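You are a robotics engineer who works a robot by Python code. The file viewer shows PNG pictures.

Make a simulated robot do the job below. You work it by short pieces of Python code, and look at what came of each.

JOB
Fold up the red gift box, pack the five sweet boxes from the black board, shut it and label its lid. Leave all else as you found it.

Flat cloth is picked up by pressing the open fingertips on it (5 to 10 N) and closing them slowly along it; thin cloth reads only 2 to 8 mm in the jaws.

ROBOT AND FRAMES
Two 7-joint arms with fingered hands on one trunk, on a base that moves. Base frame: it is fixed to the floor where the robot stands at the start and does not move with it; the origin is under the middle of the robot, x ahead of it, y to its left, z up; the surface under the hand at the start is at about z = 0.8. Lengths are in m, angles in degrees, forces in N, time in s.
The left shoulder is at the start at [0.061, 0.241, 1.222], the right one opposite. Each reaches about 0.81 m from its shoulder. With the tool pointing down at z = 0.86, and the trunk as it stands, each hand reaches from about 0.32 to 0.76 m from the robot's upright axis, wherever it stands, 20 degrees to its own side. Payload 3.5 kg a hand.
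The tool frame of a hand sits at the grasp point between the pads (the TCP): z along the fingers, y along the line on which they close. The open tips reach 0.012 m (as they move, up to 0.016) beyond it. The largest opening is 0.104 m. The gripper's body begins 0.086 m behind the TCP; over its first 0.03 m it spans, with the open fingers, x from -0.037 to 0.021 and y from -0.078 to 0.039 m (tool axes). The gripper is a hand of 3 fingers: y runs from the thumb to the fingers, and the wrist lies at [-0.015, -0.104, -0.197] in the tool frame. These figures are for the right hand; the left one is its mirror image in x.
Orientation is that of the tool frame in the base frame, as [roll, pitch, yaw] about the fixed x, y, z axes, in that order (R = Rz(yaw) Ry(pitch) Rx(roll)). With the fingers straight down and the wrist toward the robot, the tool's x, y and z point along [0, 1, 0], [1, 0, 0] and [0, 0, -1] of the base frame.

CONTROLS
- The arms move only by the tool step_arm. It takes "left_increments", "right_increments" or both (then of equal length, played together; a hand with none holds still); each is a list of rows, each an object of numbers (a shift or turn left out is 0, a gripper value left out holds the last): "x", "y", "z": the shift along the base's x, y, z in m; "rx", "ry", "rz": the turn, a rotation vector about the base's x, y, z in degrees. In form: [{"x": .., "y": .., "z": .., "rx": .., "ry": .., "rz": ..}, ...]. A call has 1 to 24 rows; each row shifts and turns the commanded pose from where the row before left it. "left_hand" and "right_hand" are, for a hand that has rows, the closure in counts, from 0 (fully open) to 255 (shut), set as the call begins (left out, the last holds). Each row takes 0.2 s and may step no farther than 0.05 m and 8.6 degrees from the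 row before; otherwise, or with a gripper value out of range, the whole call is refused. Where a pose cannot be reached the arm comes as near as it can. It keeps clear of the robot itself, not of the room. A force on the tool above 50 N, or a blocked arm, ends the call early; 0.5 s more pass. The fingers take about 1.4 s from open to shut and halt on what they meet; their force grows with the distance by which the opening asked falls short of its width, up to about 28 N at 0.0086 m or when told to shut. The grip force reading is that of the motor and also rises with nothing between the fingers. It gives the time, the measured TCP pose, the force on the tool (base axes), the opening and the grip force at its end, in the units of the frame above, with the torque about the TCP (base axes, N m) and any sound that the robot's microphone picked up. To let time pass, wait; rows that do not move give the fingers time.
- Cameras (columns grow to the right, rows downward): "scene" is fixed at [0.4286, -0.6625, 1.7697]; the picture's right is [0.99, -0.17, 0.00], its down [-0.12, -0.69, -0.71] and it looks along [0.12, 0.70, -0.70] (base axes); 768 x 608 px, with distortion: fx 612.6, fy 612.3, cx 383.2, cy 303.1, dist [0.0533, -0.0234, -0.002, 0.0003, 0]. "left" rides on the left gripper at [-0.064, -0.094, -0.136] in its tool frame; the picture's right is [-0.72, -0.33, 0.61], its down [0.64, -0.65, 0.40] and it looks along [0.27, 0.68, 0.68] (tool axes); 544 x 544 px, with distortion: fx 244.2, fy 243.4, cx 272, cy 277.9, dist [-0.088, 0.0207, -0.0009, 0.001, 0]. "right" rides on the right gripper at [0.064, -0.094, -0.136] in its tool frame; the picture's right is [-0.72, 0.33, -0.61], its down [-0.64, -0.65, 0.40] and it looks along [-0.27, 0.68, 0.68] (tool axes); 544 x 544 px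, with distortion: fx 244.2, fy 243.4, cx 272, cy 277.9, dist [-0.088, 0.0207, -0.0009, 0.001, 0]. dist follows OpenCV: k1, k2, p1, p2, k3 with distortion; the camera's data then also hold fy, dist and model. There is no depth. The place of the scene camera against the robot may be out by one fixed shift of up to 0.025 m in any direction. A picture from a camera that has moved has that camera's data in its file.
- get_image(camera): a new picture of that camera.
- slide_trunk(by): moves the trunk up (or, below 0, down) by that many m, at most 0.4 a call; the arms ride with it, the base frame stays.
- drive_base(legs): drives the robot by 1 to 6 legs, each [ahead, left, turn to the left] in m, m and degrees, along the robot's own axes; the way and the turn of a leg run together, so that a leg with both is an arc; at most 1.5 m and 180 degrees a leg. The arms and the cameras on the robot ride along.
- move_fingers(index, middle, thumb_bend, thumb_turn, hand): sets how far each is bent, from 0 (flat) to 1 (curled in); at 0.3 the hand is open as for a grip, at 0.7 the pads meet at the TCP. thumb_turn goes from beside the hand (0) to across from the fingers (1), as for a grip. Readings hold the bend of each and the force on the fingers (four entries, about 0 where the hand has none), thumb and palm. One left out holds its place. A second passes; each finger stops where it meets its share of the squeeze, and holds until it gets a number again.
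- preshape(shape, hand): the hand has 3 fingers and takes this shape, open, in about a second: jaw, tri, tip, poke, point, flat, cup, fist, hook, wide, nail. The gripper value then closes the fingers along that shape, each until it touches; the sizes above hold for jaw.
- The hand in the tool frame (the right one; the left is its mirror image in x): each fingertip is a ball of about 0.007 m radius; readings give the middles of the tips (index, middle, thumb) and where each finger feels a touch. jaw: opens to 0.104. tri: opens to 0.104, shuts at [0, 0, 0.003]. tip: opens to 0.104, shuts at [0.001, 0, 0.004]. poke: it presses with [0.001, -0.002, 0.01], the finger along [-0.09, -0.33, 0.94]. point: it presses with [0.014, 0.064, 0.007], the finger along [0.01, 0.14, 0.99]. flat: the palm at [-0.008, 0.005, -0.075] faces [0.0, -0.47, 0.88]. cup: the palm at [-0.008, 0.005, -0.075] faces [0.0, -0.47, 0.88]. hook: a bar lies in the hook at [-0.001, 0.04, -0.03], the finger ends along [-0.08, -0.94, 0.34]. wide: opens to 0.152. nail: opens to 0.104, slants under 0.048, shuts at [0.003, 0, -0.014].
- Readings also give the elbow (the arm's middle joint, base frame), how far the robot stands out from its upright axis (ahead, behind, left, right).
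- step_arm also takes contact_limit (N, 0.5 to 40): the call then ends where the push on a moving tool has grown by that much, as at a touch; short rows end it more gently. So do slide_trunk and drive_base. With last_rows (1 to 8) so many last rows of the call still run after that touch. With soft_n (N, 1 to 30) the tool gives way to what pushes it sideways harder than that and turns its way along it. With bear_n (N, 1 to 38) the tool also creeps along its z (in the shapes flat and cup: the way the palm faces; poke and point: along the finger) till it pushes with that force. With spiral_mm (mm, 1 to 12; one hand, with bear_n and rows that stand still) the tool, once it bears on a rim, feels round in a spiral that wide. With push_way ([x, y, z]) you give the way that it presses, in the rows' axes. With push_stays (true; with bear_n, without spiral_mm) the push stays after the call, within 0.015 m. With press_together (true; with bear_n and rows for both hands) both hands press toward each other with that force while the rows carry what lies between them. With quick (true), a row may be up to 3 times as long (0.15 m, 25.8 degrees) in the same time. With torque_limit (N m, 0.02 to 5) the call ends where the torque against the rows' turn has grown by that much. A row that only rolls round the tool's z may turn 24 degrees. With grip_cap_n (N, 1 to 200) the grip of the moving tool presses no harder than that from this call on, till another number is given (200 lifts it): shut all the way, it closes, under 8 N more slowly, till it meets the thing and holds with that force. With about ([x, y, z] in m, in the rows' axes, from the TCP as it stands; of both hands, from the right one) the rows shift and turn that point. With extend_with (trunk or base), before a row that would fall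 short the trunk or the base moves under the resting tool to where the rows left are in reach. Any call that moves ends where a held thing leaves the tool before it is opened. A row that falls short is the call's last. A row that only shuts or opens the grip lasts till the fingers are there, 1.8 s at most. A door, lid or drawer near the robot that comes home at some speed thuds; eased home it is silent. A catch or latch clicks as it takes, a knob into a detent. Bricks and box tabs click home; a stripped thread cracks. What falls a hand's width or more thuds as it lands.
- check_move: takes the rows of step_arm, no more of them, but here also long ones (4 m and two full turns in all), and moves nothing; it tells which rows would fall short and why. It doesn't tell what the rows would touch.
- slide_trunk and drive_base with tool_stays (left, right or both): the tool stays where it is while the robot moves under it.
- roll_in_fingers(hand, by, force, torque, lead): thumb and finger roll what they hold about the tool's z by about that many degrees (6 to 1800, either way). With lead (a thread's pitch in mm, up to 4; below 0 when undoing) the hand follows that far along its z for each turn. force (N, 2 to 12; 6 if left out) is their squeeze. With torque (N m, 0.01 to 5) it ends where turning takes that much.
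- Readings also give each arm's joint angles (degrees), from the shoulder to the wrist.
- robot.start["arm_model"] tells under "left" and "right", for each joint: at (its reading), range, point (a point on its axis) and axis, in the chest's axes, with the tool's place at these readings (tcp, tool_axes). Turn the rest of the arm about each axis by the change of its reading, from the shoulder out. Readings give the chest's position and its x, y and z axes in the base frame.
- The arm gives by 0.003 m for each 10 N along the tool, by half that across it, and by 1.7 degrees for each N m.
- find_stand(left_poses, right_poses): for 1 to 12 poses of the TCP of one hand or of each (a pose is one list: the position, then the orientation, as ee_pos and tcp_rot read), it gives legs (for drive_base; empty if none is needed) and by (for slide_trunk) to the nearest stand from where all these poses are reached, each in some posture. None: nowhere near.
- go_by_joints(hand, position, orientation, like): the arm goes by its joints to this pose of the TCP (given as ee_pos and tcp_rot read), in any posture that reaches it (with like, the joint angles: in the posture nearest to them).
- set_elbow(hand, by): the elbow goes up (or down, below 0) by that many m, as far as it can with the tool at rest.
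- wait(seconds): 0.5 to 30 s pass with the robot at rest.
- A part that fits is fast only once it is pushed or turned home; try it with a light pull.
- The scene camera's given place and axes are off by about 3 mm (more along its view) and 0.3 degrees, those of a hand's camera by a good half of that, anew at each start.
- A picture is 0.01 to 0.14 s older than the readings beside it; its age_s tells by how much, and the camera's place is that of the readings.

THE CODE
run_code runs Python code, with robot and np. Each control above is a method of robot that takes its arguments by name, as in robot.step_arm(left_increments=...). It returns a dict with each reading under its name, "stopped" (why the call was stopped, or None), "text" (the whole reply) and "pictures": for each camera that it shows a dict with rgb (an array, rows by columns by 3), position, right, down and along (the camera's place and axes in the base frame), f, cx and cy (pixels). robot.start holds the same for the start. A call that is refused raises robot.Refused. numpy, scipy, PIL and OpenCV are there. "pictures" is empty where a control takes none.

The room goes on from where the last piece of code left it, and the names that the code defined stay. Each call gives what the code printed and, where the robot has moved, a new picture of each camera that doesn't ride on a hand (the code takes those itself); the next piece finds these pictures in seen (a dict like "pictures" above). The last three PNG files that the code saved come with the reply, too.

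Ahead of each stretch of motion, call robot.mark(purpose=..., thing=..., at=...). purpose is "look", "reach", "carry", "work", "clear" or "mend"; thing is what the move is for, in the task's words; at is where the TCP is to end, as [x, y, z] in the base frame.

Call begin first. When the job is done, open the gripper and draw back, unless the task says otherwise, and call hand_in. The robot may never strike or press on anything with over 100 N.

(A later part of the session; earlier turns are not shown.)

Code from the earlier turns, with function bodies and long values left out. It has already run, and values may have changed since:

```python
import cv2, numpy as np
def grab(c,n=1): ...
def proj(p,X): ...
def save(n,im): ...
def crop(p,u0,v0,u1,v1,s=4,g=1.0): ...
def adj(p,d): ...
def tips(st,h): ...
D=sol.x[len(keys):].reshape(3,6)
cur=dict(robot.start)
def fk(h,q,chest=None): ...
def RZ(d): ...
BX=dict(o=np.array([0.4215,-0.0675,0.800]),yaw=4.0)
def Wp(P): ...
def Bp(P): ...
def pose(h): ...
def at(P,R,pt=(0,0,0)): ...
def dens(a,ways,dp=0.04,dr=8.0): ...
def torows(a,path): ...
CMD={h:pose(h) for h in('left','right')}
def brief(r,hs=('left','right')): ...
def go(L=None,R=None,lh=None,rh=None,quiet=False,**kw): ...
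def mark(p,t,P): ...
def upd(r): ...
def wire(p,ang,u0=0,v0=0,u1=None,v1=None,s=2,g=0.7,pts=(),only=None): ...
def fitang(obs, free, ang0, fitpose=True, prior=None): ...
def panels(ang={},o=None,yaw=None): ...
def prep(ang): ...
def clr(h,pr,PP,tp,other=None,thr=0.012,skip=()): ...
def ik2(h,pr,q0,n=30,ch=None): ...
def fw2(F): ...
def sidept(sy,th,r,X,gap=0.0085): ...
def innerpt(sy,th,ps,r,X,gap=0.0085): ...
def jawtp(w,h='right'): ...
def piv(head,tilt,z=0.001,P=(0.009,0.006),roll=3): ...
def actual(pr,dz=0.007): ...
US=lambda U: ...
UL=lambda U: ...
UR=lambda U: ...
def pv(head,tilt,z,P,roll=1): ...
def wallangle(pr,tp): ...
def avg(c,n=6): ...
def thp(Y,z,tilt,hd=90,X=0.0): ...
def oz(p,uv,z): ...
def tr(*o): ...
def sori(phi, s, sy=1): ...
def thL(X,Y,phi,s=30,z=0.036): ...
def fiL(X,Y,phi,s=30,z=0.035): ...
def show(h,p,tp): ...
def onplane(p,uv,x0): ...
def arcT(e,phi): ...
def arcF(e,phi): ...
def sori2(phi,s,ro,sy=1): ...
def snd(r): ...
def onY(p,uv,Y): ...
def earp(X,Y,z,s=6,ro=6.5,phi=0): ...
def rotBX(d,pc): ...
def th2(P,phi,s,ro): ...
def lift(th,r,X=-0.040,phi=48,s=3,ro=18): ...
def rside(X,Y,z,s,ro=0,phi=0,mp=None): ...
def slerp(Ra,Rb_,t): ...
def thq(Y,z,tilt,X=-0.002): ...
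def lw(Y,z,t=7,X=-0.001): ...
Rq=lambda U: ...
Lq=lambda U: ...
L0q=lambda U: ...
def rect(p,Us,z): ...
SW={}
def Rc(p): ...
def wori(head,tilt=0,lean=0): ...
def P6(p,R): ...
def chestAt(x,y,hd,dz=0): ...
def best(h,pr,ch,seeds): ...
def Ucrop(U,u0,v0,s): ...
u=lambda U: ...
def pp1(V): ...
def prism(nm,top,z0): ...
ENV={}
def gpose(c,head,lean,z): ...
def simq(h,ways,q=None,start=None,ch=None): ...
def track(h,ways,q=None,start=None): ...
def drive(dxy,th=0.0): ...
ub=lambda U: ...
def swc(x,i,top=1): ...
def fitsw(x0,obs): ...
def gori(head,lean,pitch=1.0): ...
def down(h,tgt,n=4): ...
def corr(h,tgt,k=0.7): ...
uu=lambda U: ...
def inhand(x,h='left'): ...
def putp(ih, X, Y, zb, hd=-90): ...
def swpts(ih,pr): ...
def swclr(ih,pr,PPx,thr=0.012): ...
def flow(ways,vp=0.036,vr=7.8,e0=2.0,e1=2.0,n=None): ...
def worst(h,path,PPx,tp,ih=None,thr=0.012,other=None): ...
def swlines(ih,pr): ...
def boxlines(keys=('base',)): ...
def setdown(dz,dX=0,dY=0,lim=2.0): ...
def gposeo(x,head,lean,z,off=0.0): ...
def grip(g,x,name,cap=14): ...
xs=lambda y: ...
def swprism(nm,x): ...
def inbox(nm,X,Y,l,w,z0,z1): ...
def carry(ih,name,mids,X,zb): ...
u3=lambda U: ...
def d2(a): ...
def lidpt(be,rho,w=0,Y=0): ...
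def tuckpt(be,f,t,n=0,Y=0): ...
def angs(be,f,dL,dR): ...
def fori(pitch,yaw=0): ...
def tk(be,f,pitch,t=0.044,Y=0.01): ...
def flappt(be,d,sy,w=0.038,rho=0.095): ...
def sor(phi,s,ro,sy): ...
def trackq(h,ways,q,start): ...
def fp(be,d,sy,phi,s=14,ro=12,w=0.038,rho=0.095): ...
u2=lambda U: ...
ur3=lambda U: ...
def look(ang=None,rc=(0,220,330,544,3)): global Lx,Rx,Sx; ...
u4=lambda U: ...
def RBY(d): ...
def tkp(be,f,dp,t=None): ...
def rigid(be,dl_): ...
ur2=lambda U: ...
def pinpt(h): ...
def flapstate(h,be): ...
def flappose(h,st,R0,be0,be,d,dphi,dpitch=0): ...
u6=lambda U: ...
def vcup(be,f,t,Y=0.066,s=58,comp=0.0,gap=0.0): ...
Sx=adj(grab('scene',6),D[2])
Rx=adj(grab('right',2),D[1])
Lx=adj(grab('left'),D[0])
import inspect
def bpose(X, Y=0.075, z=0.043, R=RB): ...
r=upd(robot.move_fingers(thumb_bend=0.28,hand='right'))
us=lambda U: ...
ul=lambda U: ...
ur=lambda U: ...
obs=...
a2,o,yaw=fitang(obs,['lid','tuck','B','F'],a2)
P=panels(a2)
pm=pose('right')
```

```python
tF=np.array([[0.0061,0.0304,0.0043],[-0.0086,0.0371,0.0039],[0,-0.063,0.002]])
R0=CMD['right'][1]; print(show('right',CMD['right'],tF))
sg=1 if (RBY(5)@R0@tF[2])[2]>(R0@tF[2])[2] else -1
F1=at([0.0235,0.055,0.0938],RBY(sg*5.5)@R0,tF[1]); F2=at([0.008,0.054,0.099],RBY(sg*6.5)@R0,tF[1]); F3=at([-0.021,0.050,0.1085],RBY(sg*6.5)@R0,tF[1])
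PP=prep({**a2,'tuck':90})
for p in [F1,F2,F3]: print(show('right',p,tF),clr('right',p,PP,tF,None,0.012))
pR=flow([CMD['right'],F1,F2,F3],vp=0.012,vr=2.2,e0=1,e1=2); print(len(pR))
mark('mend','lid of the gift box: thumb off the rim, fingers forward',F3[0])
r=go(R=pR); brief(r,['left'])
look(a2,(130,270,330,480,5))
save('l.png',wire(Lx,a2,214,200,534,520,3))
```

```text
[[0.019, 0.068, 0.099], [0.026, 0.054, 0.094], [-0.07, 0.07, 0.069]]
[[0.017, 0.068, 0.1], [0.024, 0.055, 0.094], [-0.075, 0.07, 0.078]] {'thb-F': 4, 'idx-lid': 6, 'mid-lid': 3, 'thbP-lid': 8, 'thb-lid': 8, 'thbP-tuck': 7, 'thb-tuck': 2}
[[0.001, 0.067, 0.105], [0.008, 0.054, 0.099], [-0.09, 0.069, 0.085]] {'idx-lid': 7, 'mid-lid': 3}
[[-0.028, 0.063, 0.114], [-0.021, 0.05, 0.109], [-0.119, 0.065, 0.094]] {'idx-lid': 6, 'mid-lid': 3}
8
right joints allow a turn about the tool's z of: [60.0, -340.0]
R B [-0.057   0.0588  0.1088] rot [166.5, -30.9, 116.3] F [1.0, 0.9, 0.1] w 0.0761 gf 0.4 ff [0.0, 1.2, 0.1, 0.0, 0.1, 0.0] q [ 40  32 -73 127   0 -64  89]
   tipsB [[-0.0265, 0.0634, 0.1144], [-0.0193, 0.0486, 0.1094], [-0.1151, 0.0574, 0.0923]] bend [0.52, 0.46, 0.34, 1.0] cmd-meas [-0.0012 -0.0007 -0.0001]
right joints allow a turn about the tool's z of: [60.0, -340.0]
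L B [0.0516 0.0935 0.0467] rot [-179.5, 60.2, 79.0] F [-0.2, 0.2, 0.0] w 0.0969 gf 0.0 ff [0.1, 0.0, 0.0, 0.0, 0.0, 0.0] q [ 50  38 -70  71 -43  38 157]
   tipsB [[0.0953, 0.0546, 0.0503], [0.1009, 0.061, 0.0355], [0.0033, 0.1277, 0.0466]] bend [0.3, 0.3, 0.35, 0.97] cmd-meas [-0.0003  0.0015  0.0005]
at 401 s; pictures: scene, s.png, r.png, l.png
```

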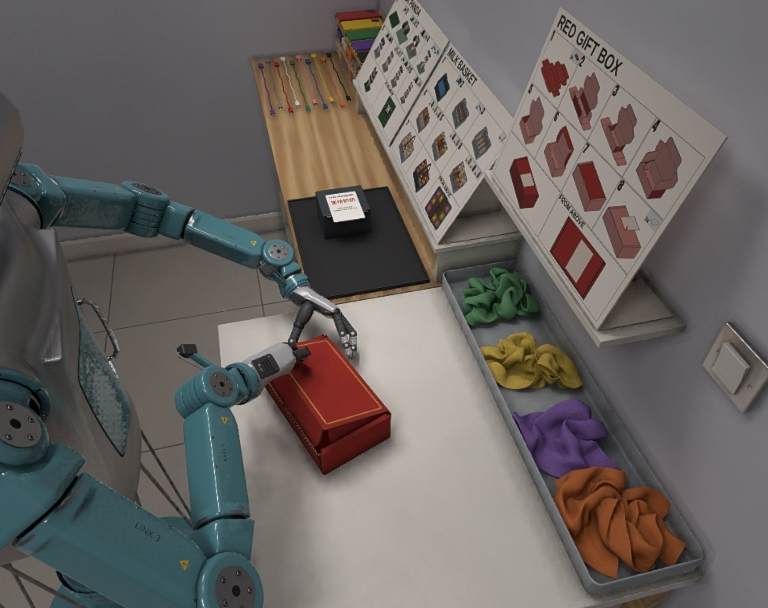

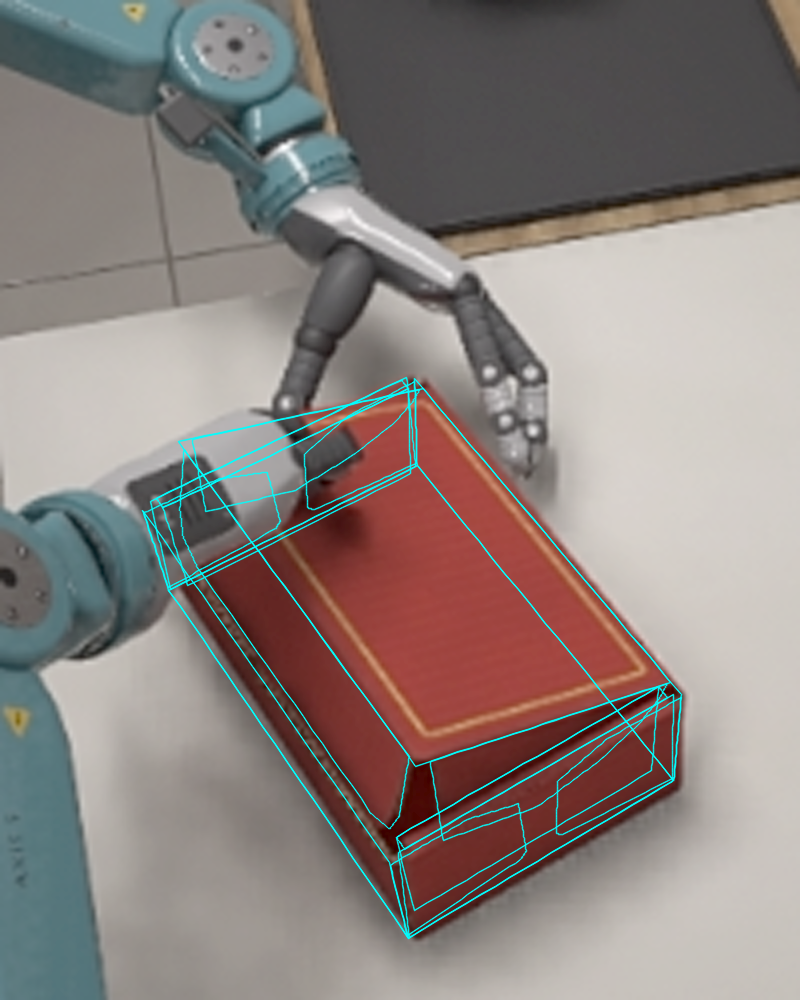

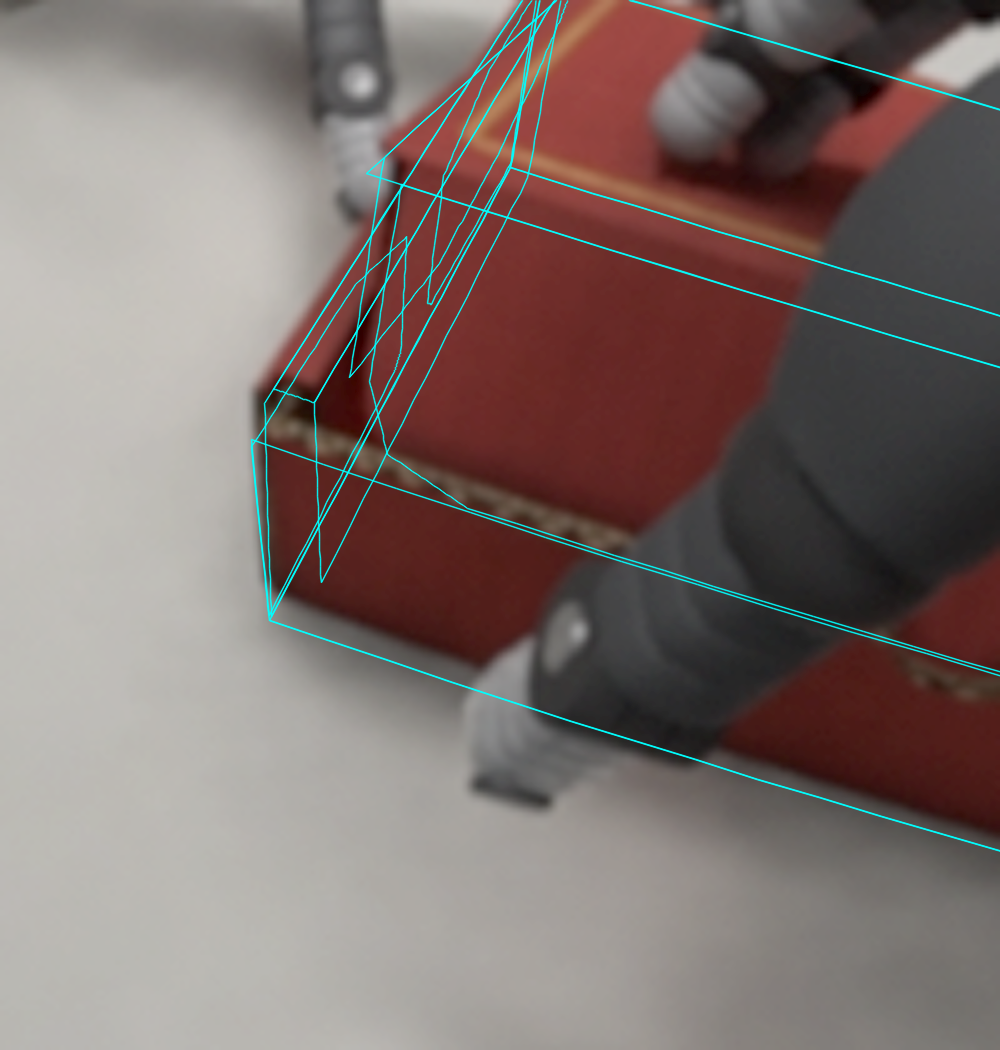

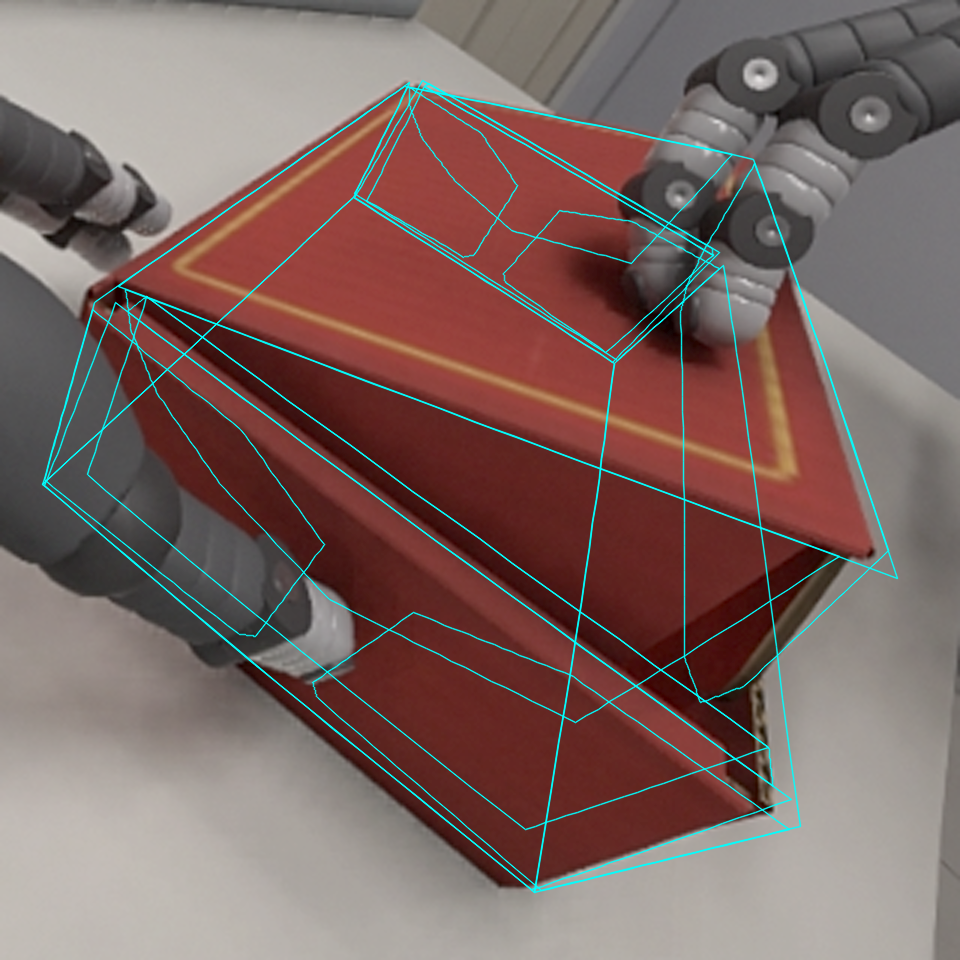

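```python
BX['o']=Wp([0.0045,-0.001,0]); BX['yaw']-=0.5
tF=np.array(cur['right_fingertips']); R0=CMD['right'][1]
m0=Bp(CMD['right'][0]+R0@tF[1]); hg=np.array([0.0744,m0[1],0.0651]); rad=np.linalg.norm(m0-hg); th0=np.degrees(np.arctan2(m0[2]-hg[2],hg[0]-m0[0])); print(m0,rad,th0)
W=[CMD['right']]+[at(hg+rad*np.array([-np.cos(np.radians(t)),0,np.sin(np.radians(t))]),R0,tF[1]) for t in np.linspace(th0,0.0,5)[1:]]
aS={**a2,'lid':180-a2['B'],'tuck':80}
print(show('right',W[-1],tF),clr('right',W[-1],prep(aS),tF,None,0.012))
pR=flow(W,vp=0.005,e0=1,e1=2); print(len(pR))
mark('work','lid of the gift box, pressed shut',W[-1][0])
r=go(R=pR,contact_limit=14)
look(aS,(130,230,330,440,5))
save('l.png',wire(Lx,aS,214,200,534,520,3))
```

```text
[-0.02550711  0.04937604  0.10931883] 0.10925536654995315 23.874153441709915
[[-0.042, 0.064, 0.07], [-0.035, 0.049, 0.065], [-0.131, 0.057, 0.048]] {'idx-lid': -3, 'mid-lid': -8, 'idx-tuck': 11}
11
right joints allow a turn about the tool's z of: [80.0, -330.0]
R B [-0.0708  0.0587  0.0713] rot [165.8, -30.6, 116.5] F [0.2, -2.7, 10.1] w 0.0761 gf 5.5 ff [0.1, 10.3, 0.0, 0.0, 0.1, 0.1] q [ 35  32 -74 123  -7 -58  91]
   tipsB [[-0.0404, 0.0635, 0.0772], [-0.0329, 0.0492, 0.0733], [-0.1287, 0.0568, 0.0542]] bend [0.52, 0.46, 0.34, 1.0] cmd-meas [-0.0019 -0.0004 -0.0068]
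at 404 s; pictures: scene, s.png, r.png, l.png
```

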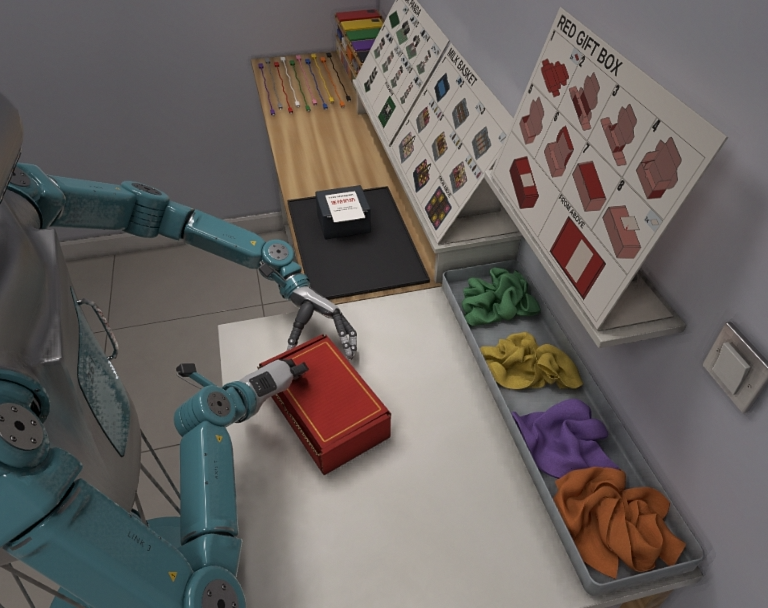

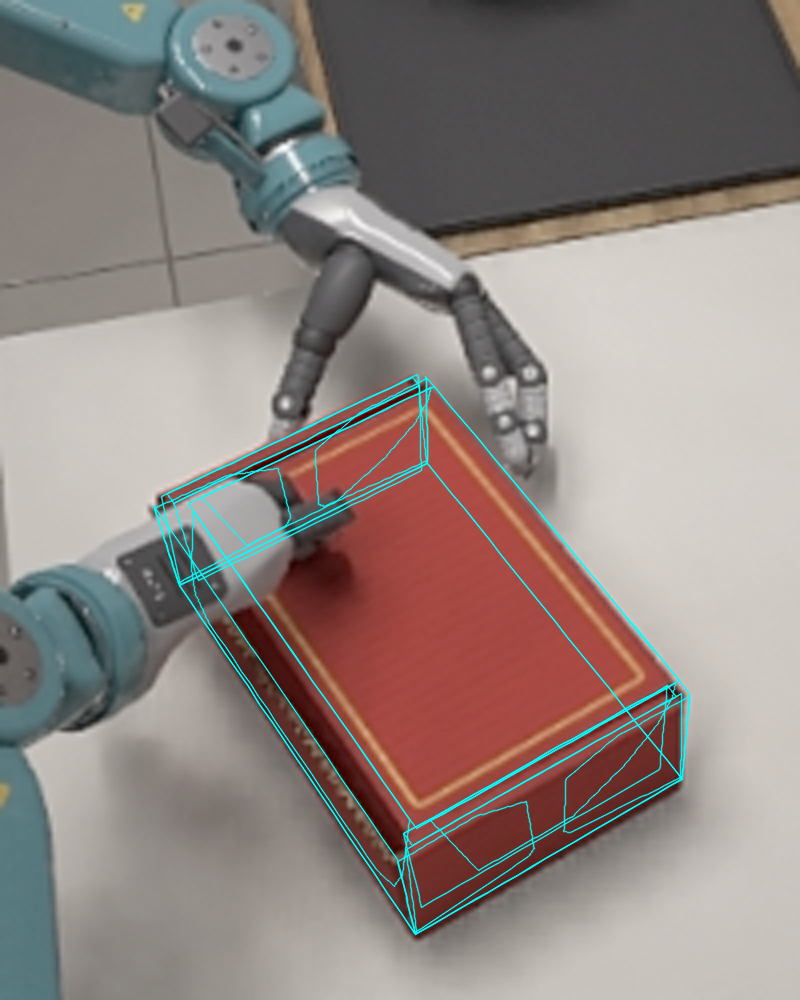

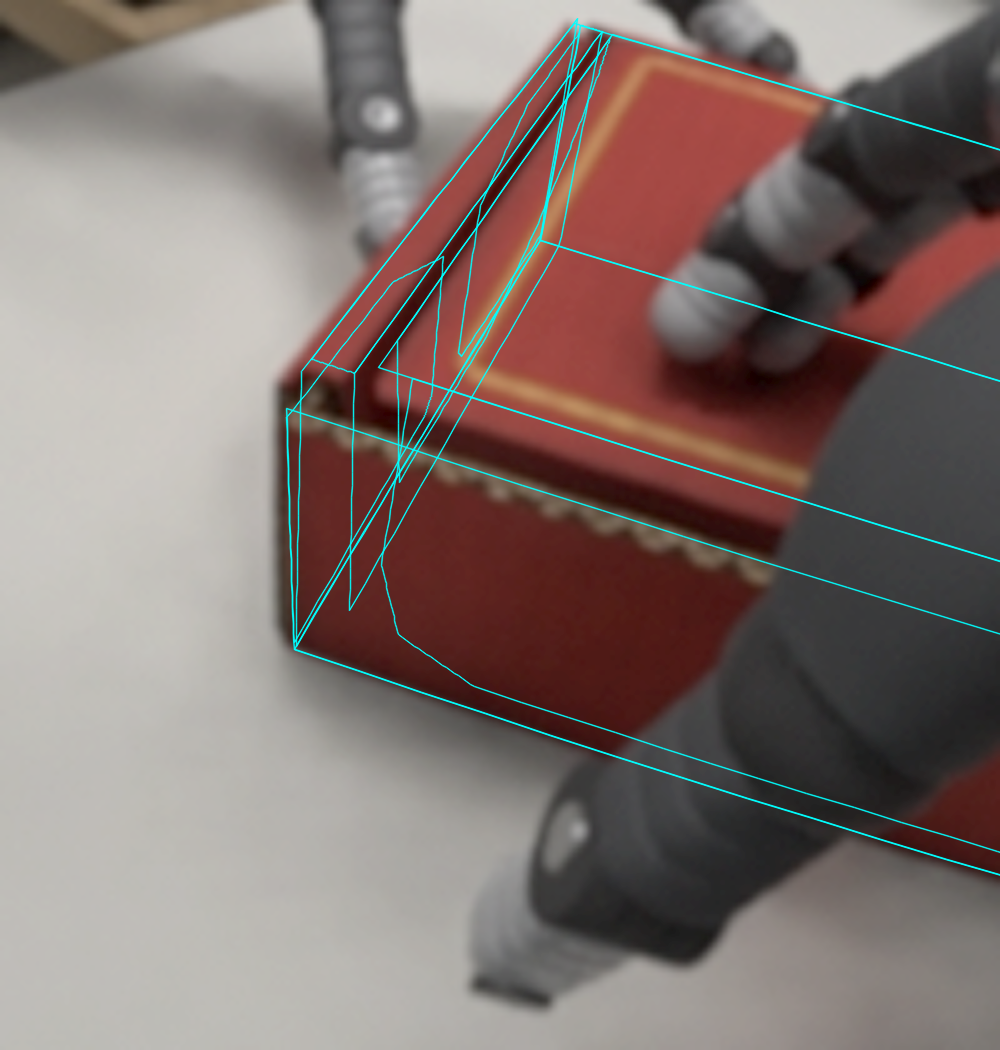

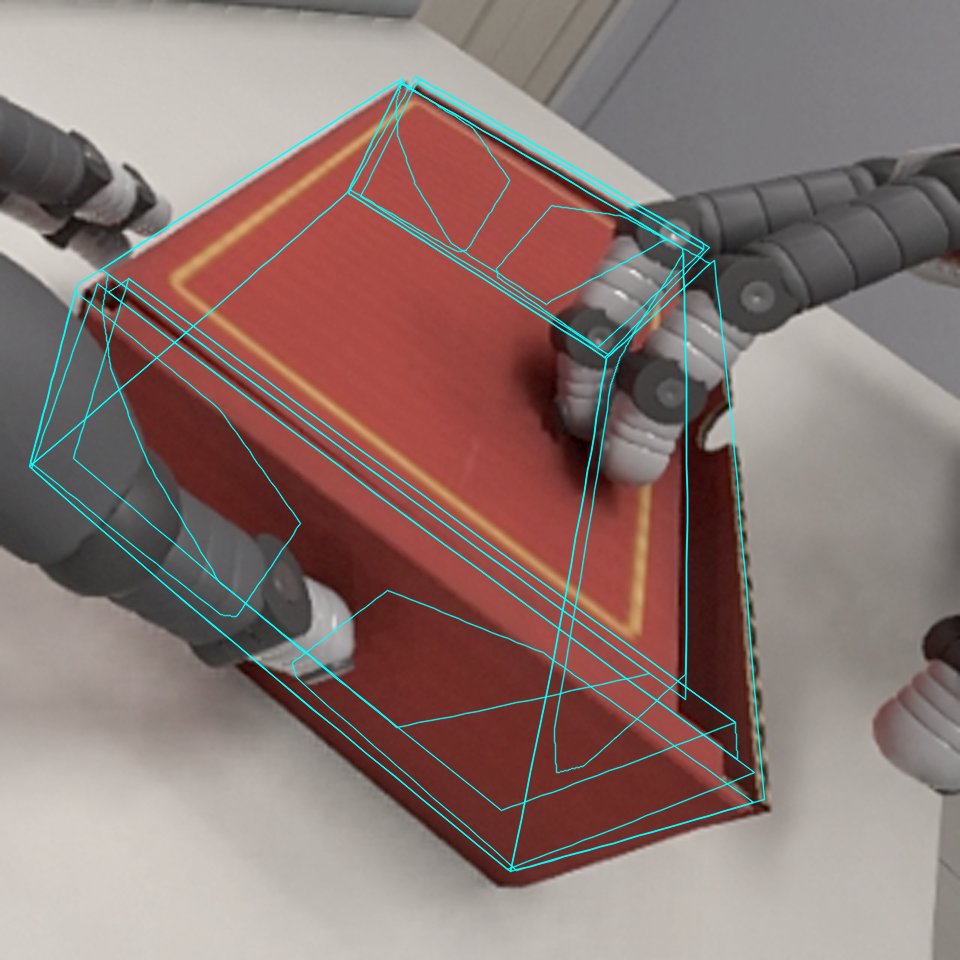

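```python
S5=adj(grab('scene',8),D[2])
save('s.png',crop(S5,500,130,700,330,5,0.9))
save('d.png',crop(S5,300,175,390,245,11,0.7))
ims=[]
for nm in ['Lyel','Lpur','Lor','Lgreen']:
    p=globals()[nm]; c=proj(p,np.array([0.553,0.58,0.87])); print(nm,p['position'].round(3),c.round(0))
    u0=int(np.clip(c[0]-80,0,384)); v0=int(np.clip(c[1]-80,0,384)); ims.append(crop(p,u0,v0,u0+160,v0+160,4,0.7))
save('m.png',np.vstack([np.hstack(ims[:2]),np.hstack(ims[2:])]))
```

```text
Lyel [0.586 0.623 0.963] [483. 215.]
Lpur [0.551 0.736 0.964] [316. 153.]
Lor [0.454 0.62  0.975] [425. 169.]
Lgreen [0.48  0.395 0.959] [182. 394.]
at 407 s; pictures: s.png, d.png, m.png
```

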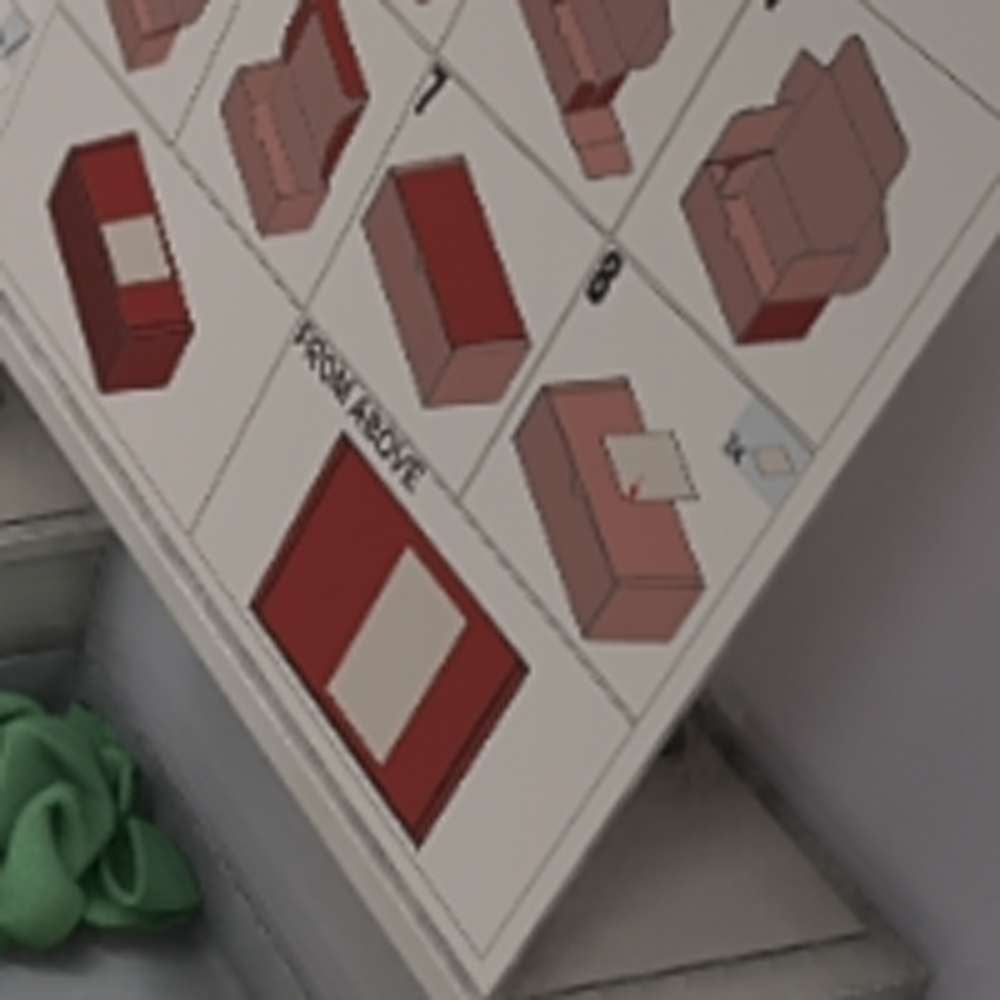

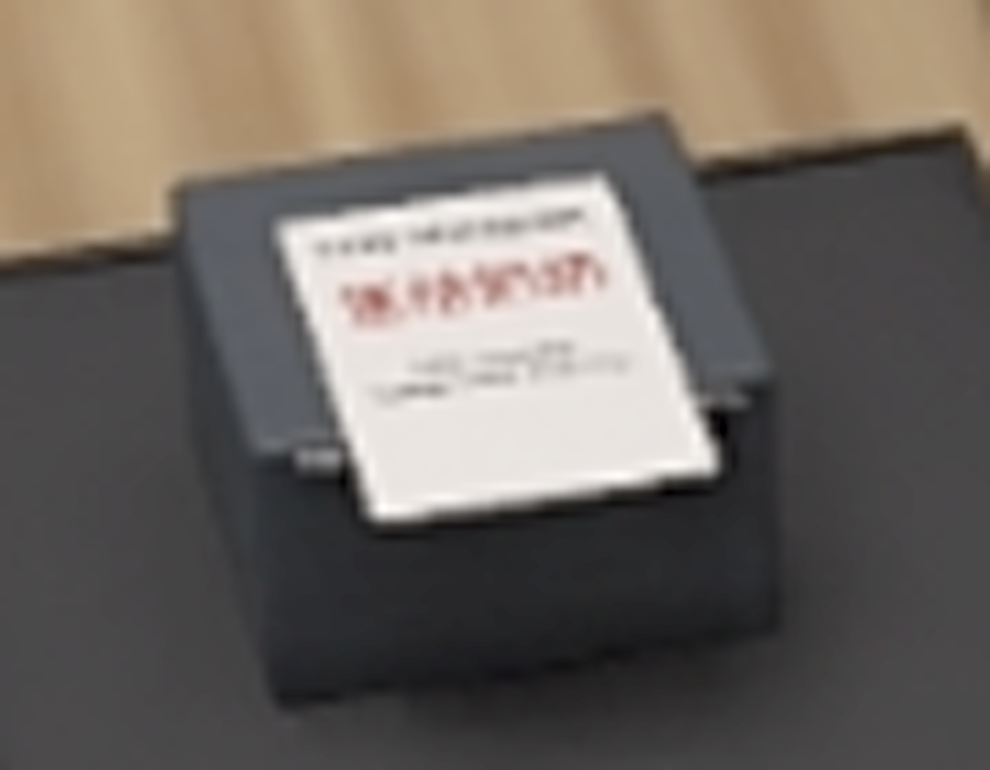

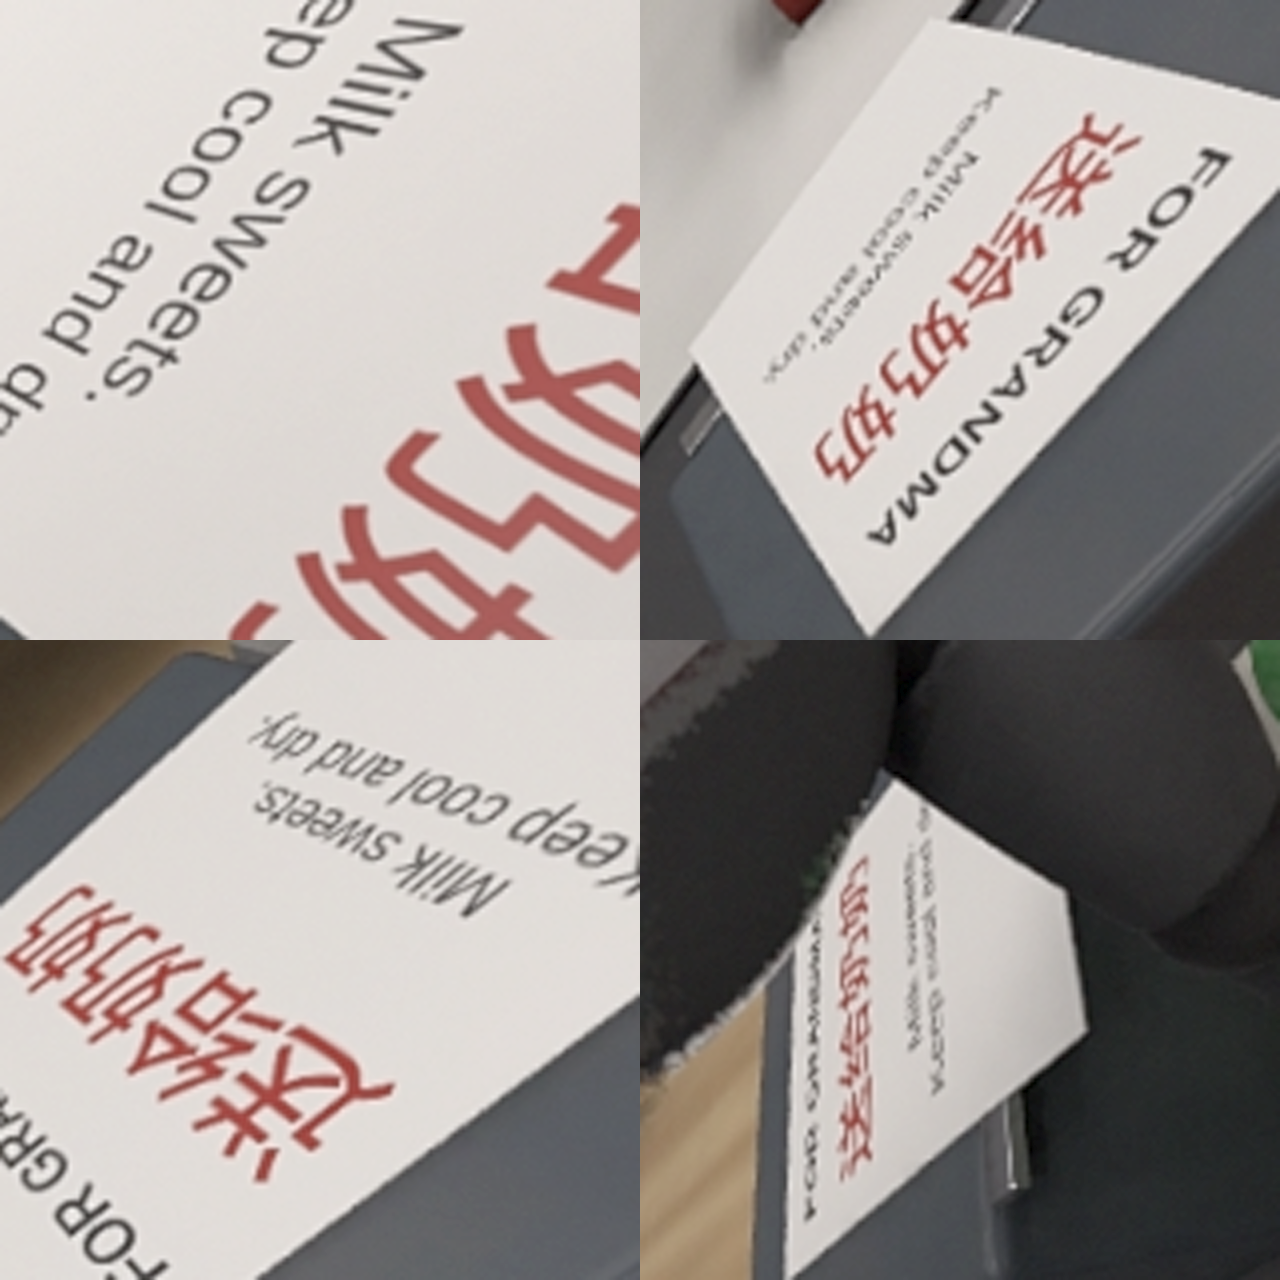

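```python
src=np.float32([[345,433],[527,668],[417,846],[252,605]]); dst=np.float32([[0.072,0.117],[0.072,-0.117],[-0.072,-0.117],[-0.072,0.117]])
H=cv2.getPerspectiveTransform(src,dst); print(cv2.perspectiveTransform(np.float32([[[409,548],[467,620],[384,764],[327,690]]]),H).round(4))
for j in robot.start['arm_model']['left']['joints'] if 'joints' in robot.start['arm_model']['left'] else [robot.start['arm_model']['left']]: print(j)
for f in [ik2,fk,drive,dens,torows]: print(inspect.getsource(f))
print(ENV); print(SW['label'],SW['disp'])
ims=[]
for nm in ['Lyel','Lpur','Lor','Lgreen']:
    ims.append(crop(globals()[nm],0,0,544,544,1,0.6))
save('m.png',cv2.resize(np.vstack([np.hstack(ims[:2]),np.hstack(ims[2:])]),None,fx=1.3,fy=1.3,interpolation=cv2.INTER_CUBIC))
```

```text
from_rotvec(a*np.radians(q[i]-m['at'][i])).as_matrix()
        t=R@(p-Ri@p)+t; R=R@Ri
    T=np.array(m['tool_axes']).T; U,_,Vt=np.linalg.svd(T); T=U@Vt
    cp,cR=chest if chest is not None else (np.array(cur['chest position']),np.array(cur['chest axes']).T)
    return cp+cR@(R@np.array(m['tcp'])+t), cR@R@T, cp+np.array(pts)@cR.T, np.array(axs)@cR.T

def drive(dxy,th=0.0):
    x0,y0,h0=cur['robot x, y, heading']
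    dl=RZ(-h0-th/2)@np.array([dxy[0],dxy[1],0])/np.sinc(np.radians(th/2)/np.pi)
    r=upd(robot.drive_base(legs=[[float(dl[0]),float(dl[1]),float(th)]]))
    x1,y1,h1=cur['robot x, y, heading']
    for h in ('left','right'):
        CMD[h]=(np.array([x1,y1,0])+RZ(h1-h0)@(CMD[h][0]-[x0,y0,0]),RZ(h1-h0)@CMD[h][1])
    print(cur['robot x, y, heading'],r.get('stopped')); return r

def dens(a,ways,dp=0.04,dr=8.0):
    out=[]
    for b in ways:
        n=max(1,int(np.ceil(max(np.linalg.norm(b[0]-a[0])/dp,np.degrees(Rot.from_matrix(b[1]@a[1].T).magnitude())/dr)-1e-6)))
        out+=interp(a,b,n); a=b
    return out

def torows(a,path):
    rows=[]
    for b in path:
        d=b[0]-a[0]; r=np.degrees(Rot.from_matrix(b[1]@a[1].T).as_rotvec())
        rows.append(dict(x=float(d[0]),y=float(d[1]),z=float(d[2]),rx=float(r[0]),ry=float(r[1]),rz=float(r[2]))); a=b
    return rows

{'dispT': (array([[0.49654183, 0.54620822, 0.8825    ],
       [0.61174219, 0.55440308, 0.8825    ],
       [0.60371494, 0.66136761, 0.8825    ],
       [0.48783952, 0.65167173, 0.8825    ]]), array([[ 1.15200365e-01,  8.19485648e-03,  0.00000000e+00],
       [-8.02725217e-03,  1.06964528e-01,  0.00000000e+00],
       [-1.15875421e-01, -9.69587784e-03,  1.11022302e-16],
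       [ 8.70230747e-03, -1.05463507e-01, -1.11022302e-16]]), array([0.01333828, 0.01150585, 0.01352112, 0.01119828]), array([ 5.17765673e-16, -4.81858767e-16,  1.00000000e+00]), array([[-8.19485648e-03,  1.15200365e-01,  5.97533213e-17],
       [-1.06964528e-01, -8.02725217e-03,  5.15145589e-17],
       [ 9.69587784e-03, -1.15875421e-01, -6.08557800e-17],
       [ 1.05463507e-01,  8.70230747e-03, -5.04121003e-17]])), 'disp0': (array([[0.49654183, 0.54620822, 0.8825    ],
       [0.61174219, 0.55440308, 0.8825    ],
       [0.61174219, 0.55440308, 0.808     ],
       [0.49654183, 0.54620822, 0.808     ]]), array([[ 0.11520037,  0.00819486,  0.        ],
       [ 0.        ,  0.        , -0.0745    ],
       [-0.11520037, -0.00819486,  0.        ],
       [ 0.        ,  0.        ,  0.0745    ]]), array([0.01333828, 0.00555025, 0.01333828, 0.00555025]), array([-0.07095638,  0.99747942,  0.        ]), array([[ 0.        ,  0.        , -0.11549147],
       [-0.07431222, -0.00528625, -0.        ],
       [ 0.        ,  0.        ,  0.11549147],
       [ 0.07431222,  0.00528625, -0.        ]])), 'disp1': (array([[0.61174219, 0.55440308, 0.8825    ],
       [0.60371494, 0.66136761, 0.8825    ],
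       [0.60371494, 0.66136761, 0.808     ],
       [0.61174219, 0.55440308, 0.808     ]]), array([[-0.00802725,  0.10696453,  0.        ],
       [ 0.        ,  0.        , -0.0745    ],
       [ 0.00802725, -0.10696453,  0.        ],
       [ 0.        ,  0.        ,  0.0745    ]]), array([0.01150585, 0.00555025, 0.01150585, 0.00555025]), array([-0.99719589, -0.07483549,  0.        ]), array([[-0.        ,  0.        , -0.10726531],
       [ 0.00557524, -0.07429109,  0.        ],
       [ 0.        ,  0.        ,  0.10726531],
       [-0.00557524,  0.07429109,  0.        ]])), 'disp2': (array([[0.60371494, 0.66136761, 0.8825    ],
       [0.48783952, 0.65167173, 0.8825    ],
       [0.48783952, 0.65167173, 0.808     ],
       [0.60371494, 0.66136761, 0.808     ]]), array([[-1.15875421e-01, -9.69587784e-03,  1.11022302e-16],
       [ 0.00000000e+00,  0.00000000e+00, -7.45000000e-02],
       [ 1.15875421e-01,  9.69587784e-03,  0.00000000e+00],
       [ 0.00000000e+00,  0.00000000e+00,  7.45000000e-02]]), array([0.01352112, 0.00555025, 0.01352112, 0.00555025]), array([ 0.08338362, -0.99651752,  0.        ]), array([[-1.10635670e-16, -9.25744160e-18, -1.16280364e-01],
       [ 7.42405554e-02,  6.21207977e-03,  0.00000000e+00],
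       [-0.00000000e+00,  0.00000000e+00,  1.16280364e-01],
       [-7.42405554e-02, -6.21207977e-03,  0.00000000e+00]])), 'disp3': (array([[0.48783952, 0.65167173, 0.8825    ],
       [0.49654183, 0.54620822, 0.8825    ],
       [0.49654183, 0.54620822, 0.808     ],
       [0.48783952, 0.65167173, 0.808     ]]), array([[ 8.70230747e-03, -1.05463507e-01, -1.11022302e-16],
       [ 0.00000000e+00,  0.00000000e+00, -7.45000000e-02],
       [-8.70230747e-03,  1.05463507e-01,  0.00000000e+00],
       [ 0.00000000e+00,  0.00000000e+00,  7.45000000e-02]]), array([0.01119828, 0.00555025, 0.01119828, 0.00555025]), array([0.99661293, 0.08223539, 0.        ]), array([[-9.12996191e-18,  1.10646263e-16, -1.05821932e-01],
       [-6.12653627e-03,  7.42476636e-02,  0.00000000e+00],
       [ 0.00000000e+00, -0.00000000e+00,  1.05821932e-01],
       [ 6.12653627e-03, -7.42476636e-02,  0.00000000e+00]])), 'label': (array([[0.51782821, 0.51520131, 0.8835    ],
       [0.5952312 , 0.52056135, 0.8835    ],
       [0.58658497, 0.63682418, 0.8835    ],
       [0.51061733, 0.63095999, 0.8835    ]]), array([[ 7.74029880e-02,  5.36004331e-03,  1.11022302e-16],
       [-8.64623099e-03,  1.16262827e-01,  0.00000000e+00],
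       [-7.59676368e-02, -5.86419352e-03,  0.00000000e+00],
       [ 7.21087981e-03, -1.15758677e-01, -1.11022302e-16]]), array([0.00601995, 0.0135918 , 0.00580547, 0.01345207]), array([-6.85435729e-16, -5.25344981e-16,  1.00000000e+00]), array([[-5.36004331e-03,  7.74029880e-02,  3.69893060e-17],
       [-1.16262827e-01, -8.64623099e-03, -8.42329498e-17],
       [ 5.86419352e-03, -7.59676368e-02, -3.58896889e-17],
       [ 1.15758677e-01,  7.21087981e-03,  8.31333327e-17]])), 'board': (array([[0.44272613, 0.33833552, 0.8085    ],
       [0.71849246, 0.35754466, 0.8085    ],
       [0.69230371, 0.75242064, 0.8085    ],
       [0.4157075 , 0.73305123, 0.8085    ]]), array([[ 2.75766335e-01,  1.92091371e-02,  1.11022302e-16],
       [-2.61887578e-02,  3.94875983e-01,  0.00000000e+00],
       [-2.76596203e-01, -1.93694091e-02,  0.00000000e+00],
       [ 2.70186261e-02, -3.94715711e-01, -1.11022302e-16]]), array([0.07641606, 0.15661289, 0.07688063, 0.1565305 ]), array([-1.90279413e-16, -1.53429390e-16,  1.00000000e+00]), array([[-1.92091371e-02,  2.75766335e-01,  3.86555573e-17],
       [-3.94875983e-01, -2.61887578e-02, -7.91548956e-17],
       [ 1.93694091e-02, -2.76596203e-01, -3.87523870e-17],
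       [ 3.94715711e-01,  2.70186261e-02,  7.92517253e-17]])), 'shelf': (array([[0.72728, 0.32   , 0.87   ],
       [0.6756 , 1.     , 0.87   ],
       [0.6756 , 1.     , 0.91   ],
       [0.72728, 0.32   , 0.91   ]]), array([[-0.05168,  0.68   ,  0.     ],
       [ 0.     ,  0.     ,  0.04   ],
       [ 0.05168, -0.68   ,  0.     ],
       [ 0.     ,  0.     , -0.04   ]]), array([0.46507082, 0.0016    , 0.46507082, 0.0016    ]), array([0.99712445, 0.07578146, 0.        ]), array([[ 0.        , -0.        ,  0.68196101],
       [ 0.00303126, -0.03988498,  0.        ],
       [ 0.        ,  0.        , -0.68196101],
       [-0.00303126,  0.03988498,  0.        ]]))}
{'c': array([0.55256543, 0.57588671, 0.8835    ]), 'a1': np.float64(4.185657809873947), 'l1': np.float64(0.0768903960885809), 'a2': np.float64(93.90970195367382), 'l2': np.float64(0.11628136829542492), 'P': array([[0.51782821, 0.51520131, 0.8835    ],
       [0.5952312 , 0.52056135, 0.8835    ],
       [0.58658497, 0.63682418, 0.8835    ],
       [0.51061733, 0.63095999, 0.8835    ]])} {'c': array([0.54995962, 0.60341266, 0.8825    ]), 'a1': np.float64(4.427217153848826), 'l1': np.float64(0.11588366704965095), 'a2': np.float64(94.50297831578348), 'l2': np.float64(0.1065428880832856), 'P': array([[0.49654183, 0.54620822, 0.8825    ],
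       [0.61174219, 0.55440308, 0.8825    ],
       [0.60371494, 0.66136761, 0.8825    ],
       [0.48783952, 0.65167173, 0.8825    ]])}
at 407 s; pictures: m.png
```

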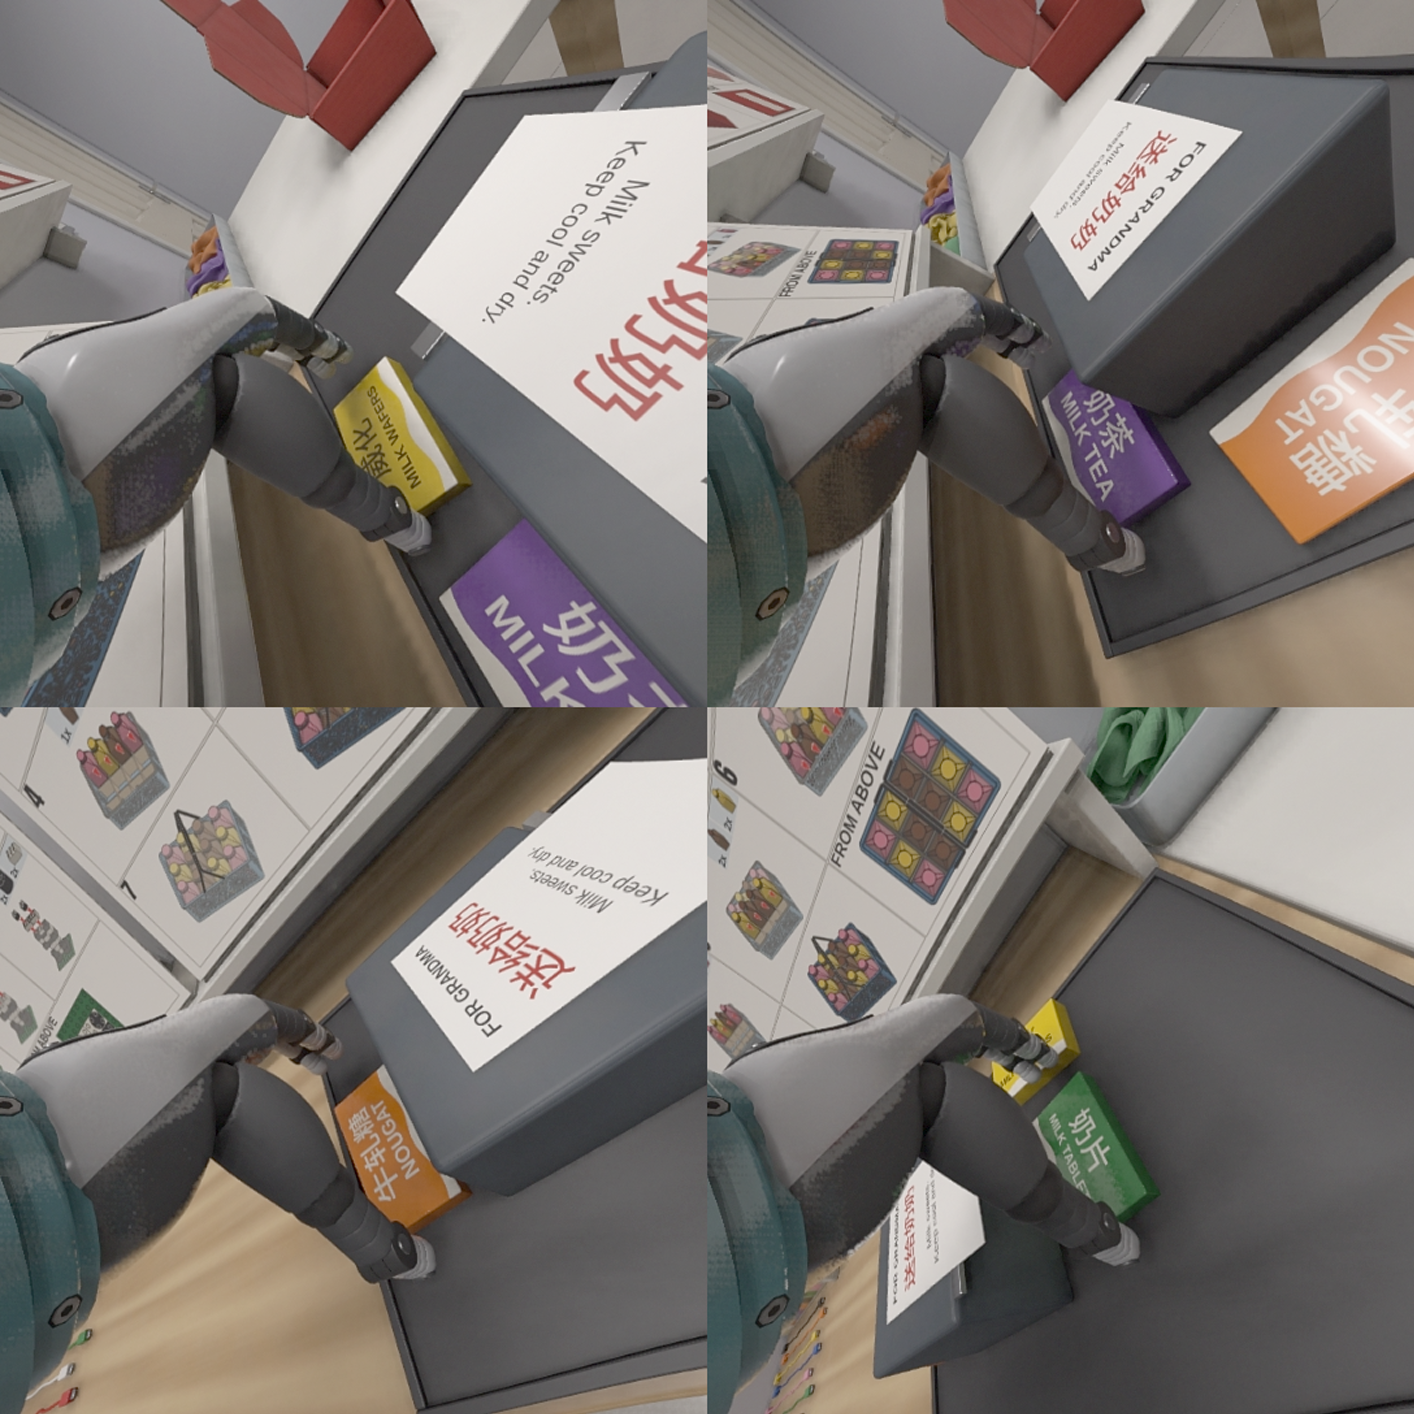

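```python
print(cv2.perspectiveTransform(np.float32([[[409,548],[467,620],[384,764],[327,690]]]),H).round(4))
m=robot.start['arm_model']['left']; print(m.keys()); print(m['range'],m['at']); print(robot.start['arm_model']['right']['range'])
print(cur['chest position'],cur['chest axes'])
```

```text
[[[ 0.0572  0.0156]
  [ 0.0589 -0.057 ]
  [-0.0567 -0.059 ]
  [-0.0605  0.0163]]]
dict_keys(['at', 'range', 'point', 'axis', 'slides', 'tcp', 'tool_axes'])
[[-66.0, 170.0], [-23.0, 147.0], [-147.0, 147.0], [2.0, 144.0], [-164.0, 164.0], [-115.0, 115.0], [-172.0, 172.0]] [24.88, -4.08, -13.99, 132.54, -9.08, -115.04, 8.22]
[[-66.0, 170.0], [-23.0, 147.0], [-147.0, 147.0], [2.0, 144.0], [-164.0, 164.0], [-115.0, 115.0], [-172.0, 172.0]]
[0.0234, -0.036, 1.2259] [[0.9694, 0.2186, -0.1114], [-0.2199, 0.9755, 0.0003], [0.1087, 0.0242, 0.9938]]
at 407 s; pictures: none, as the robot has not moved
```

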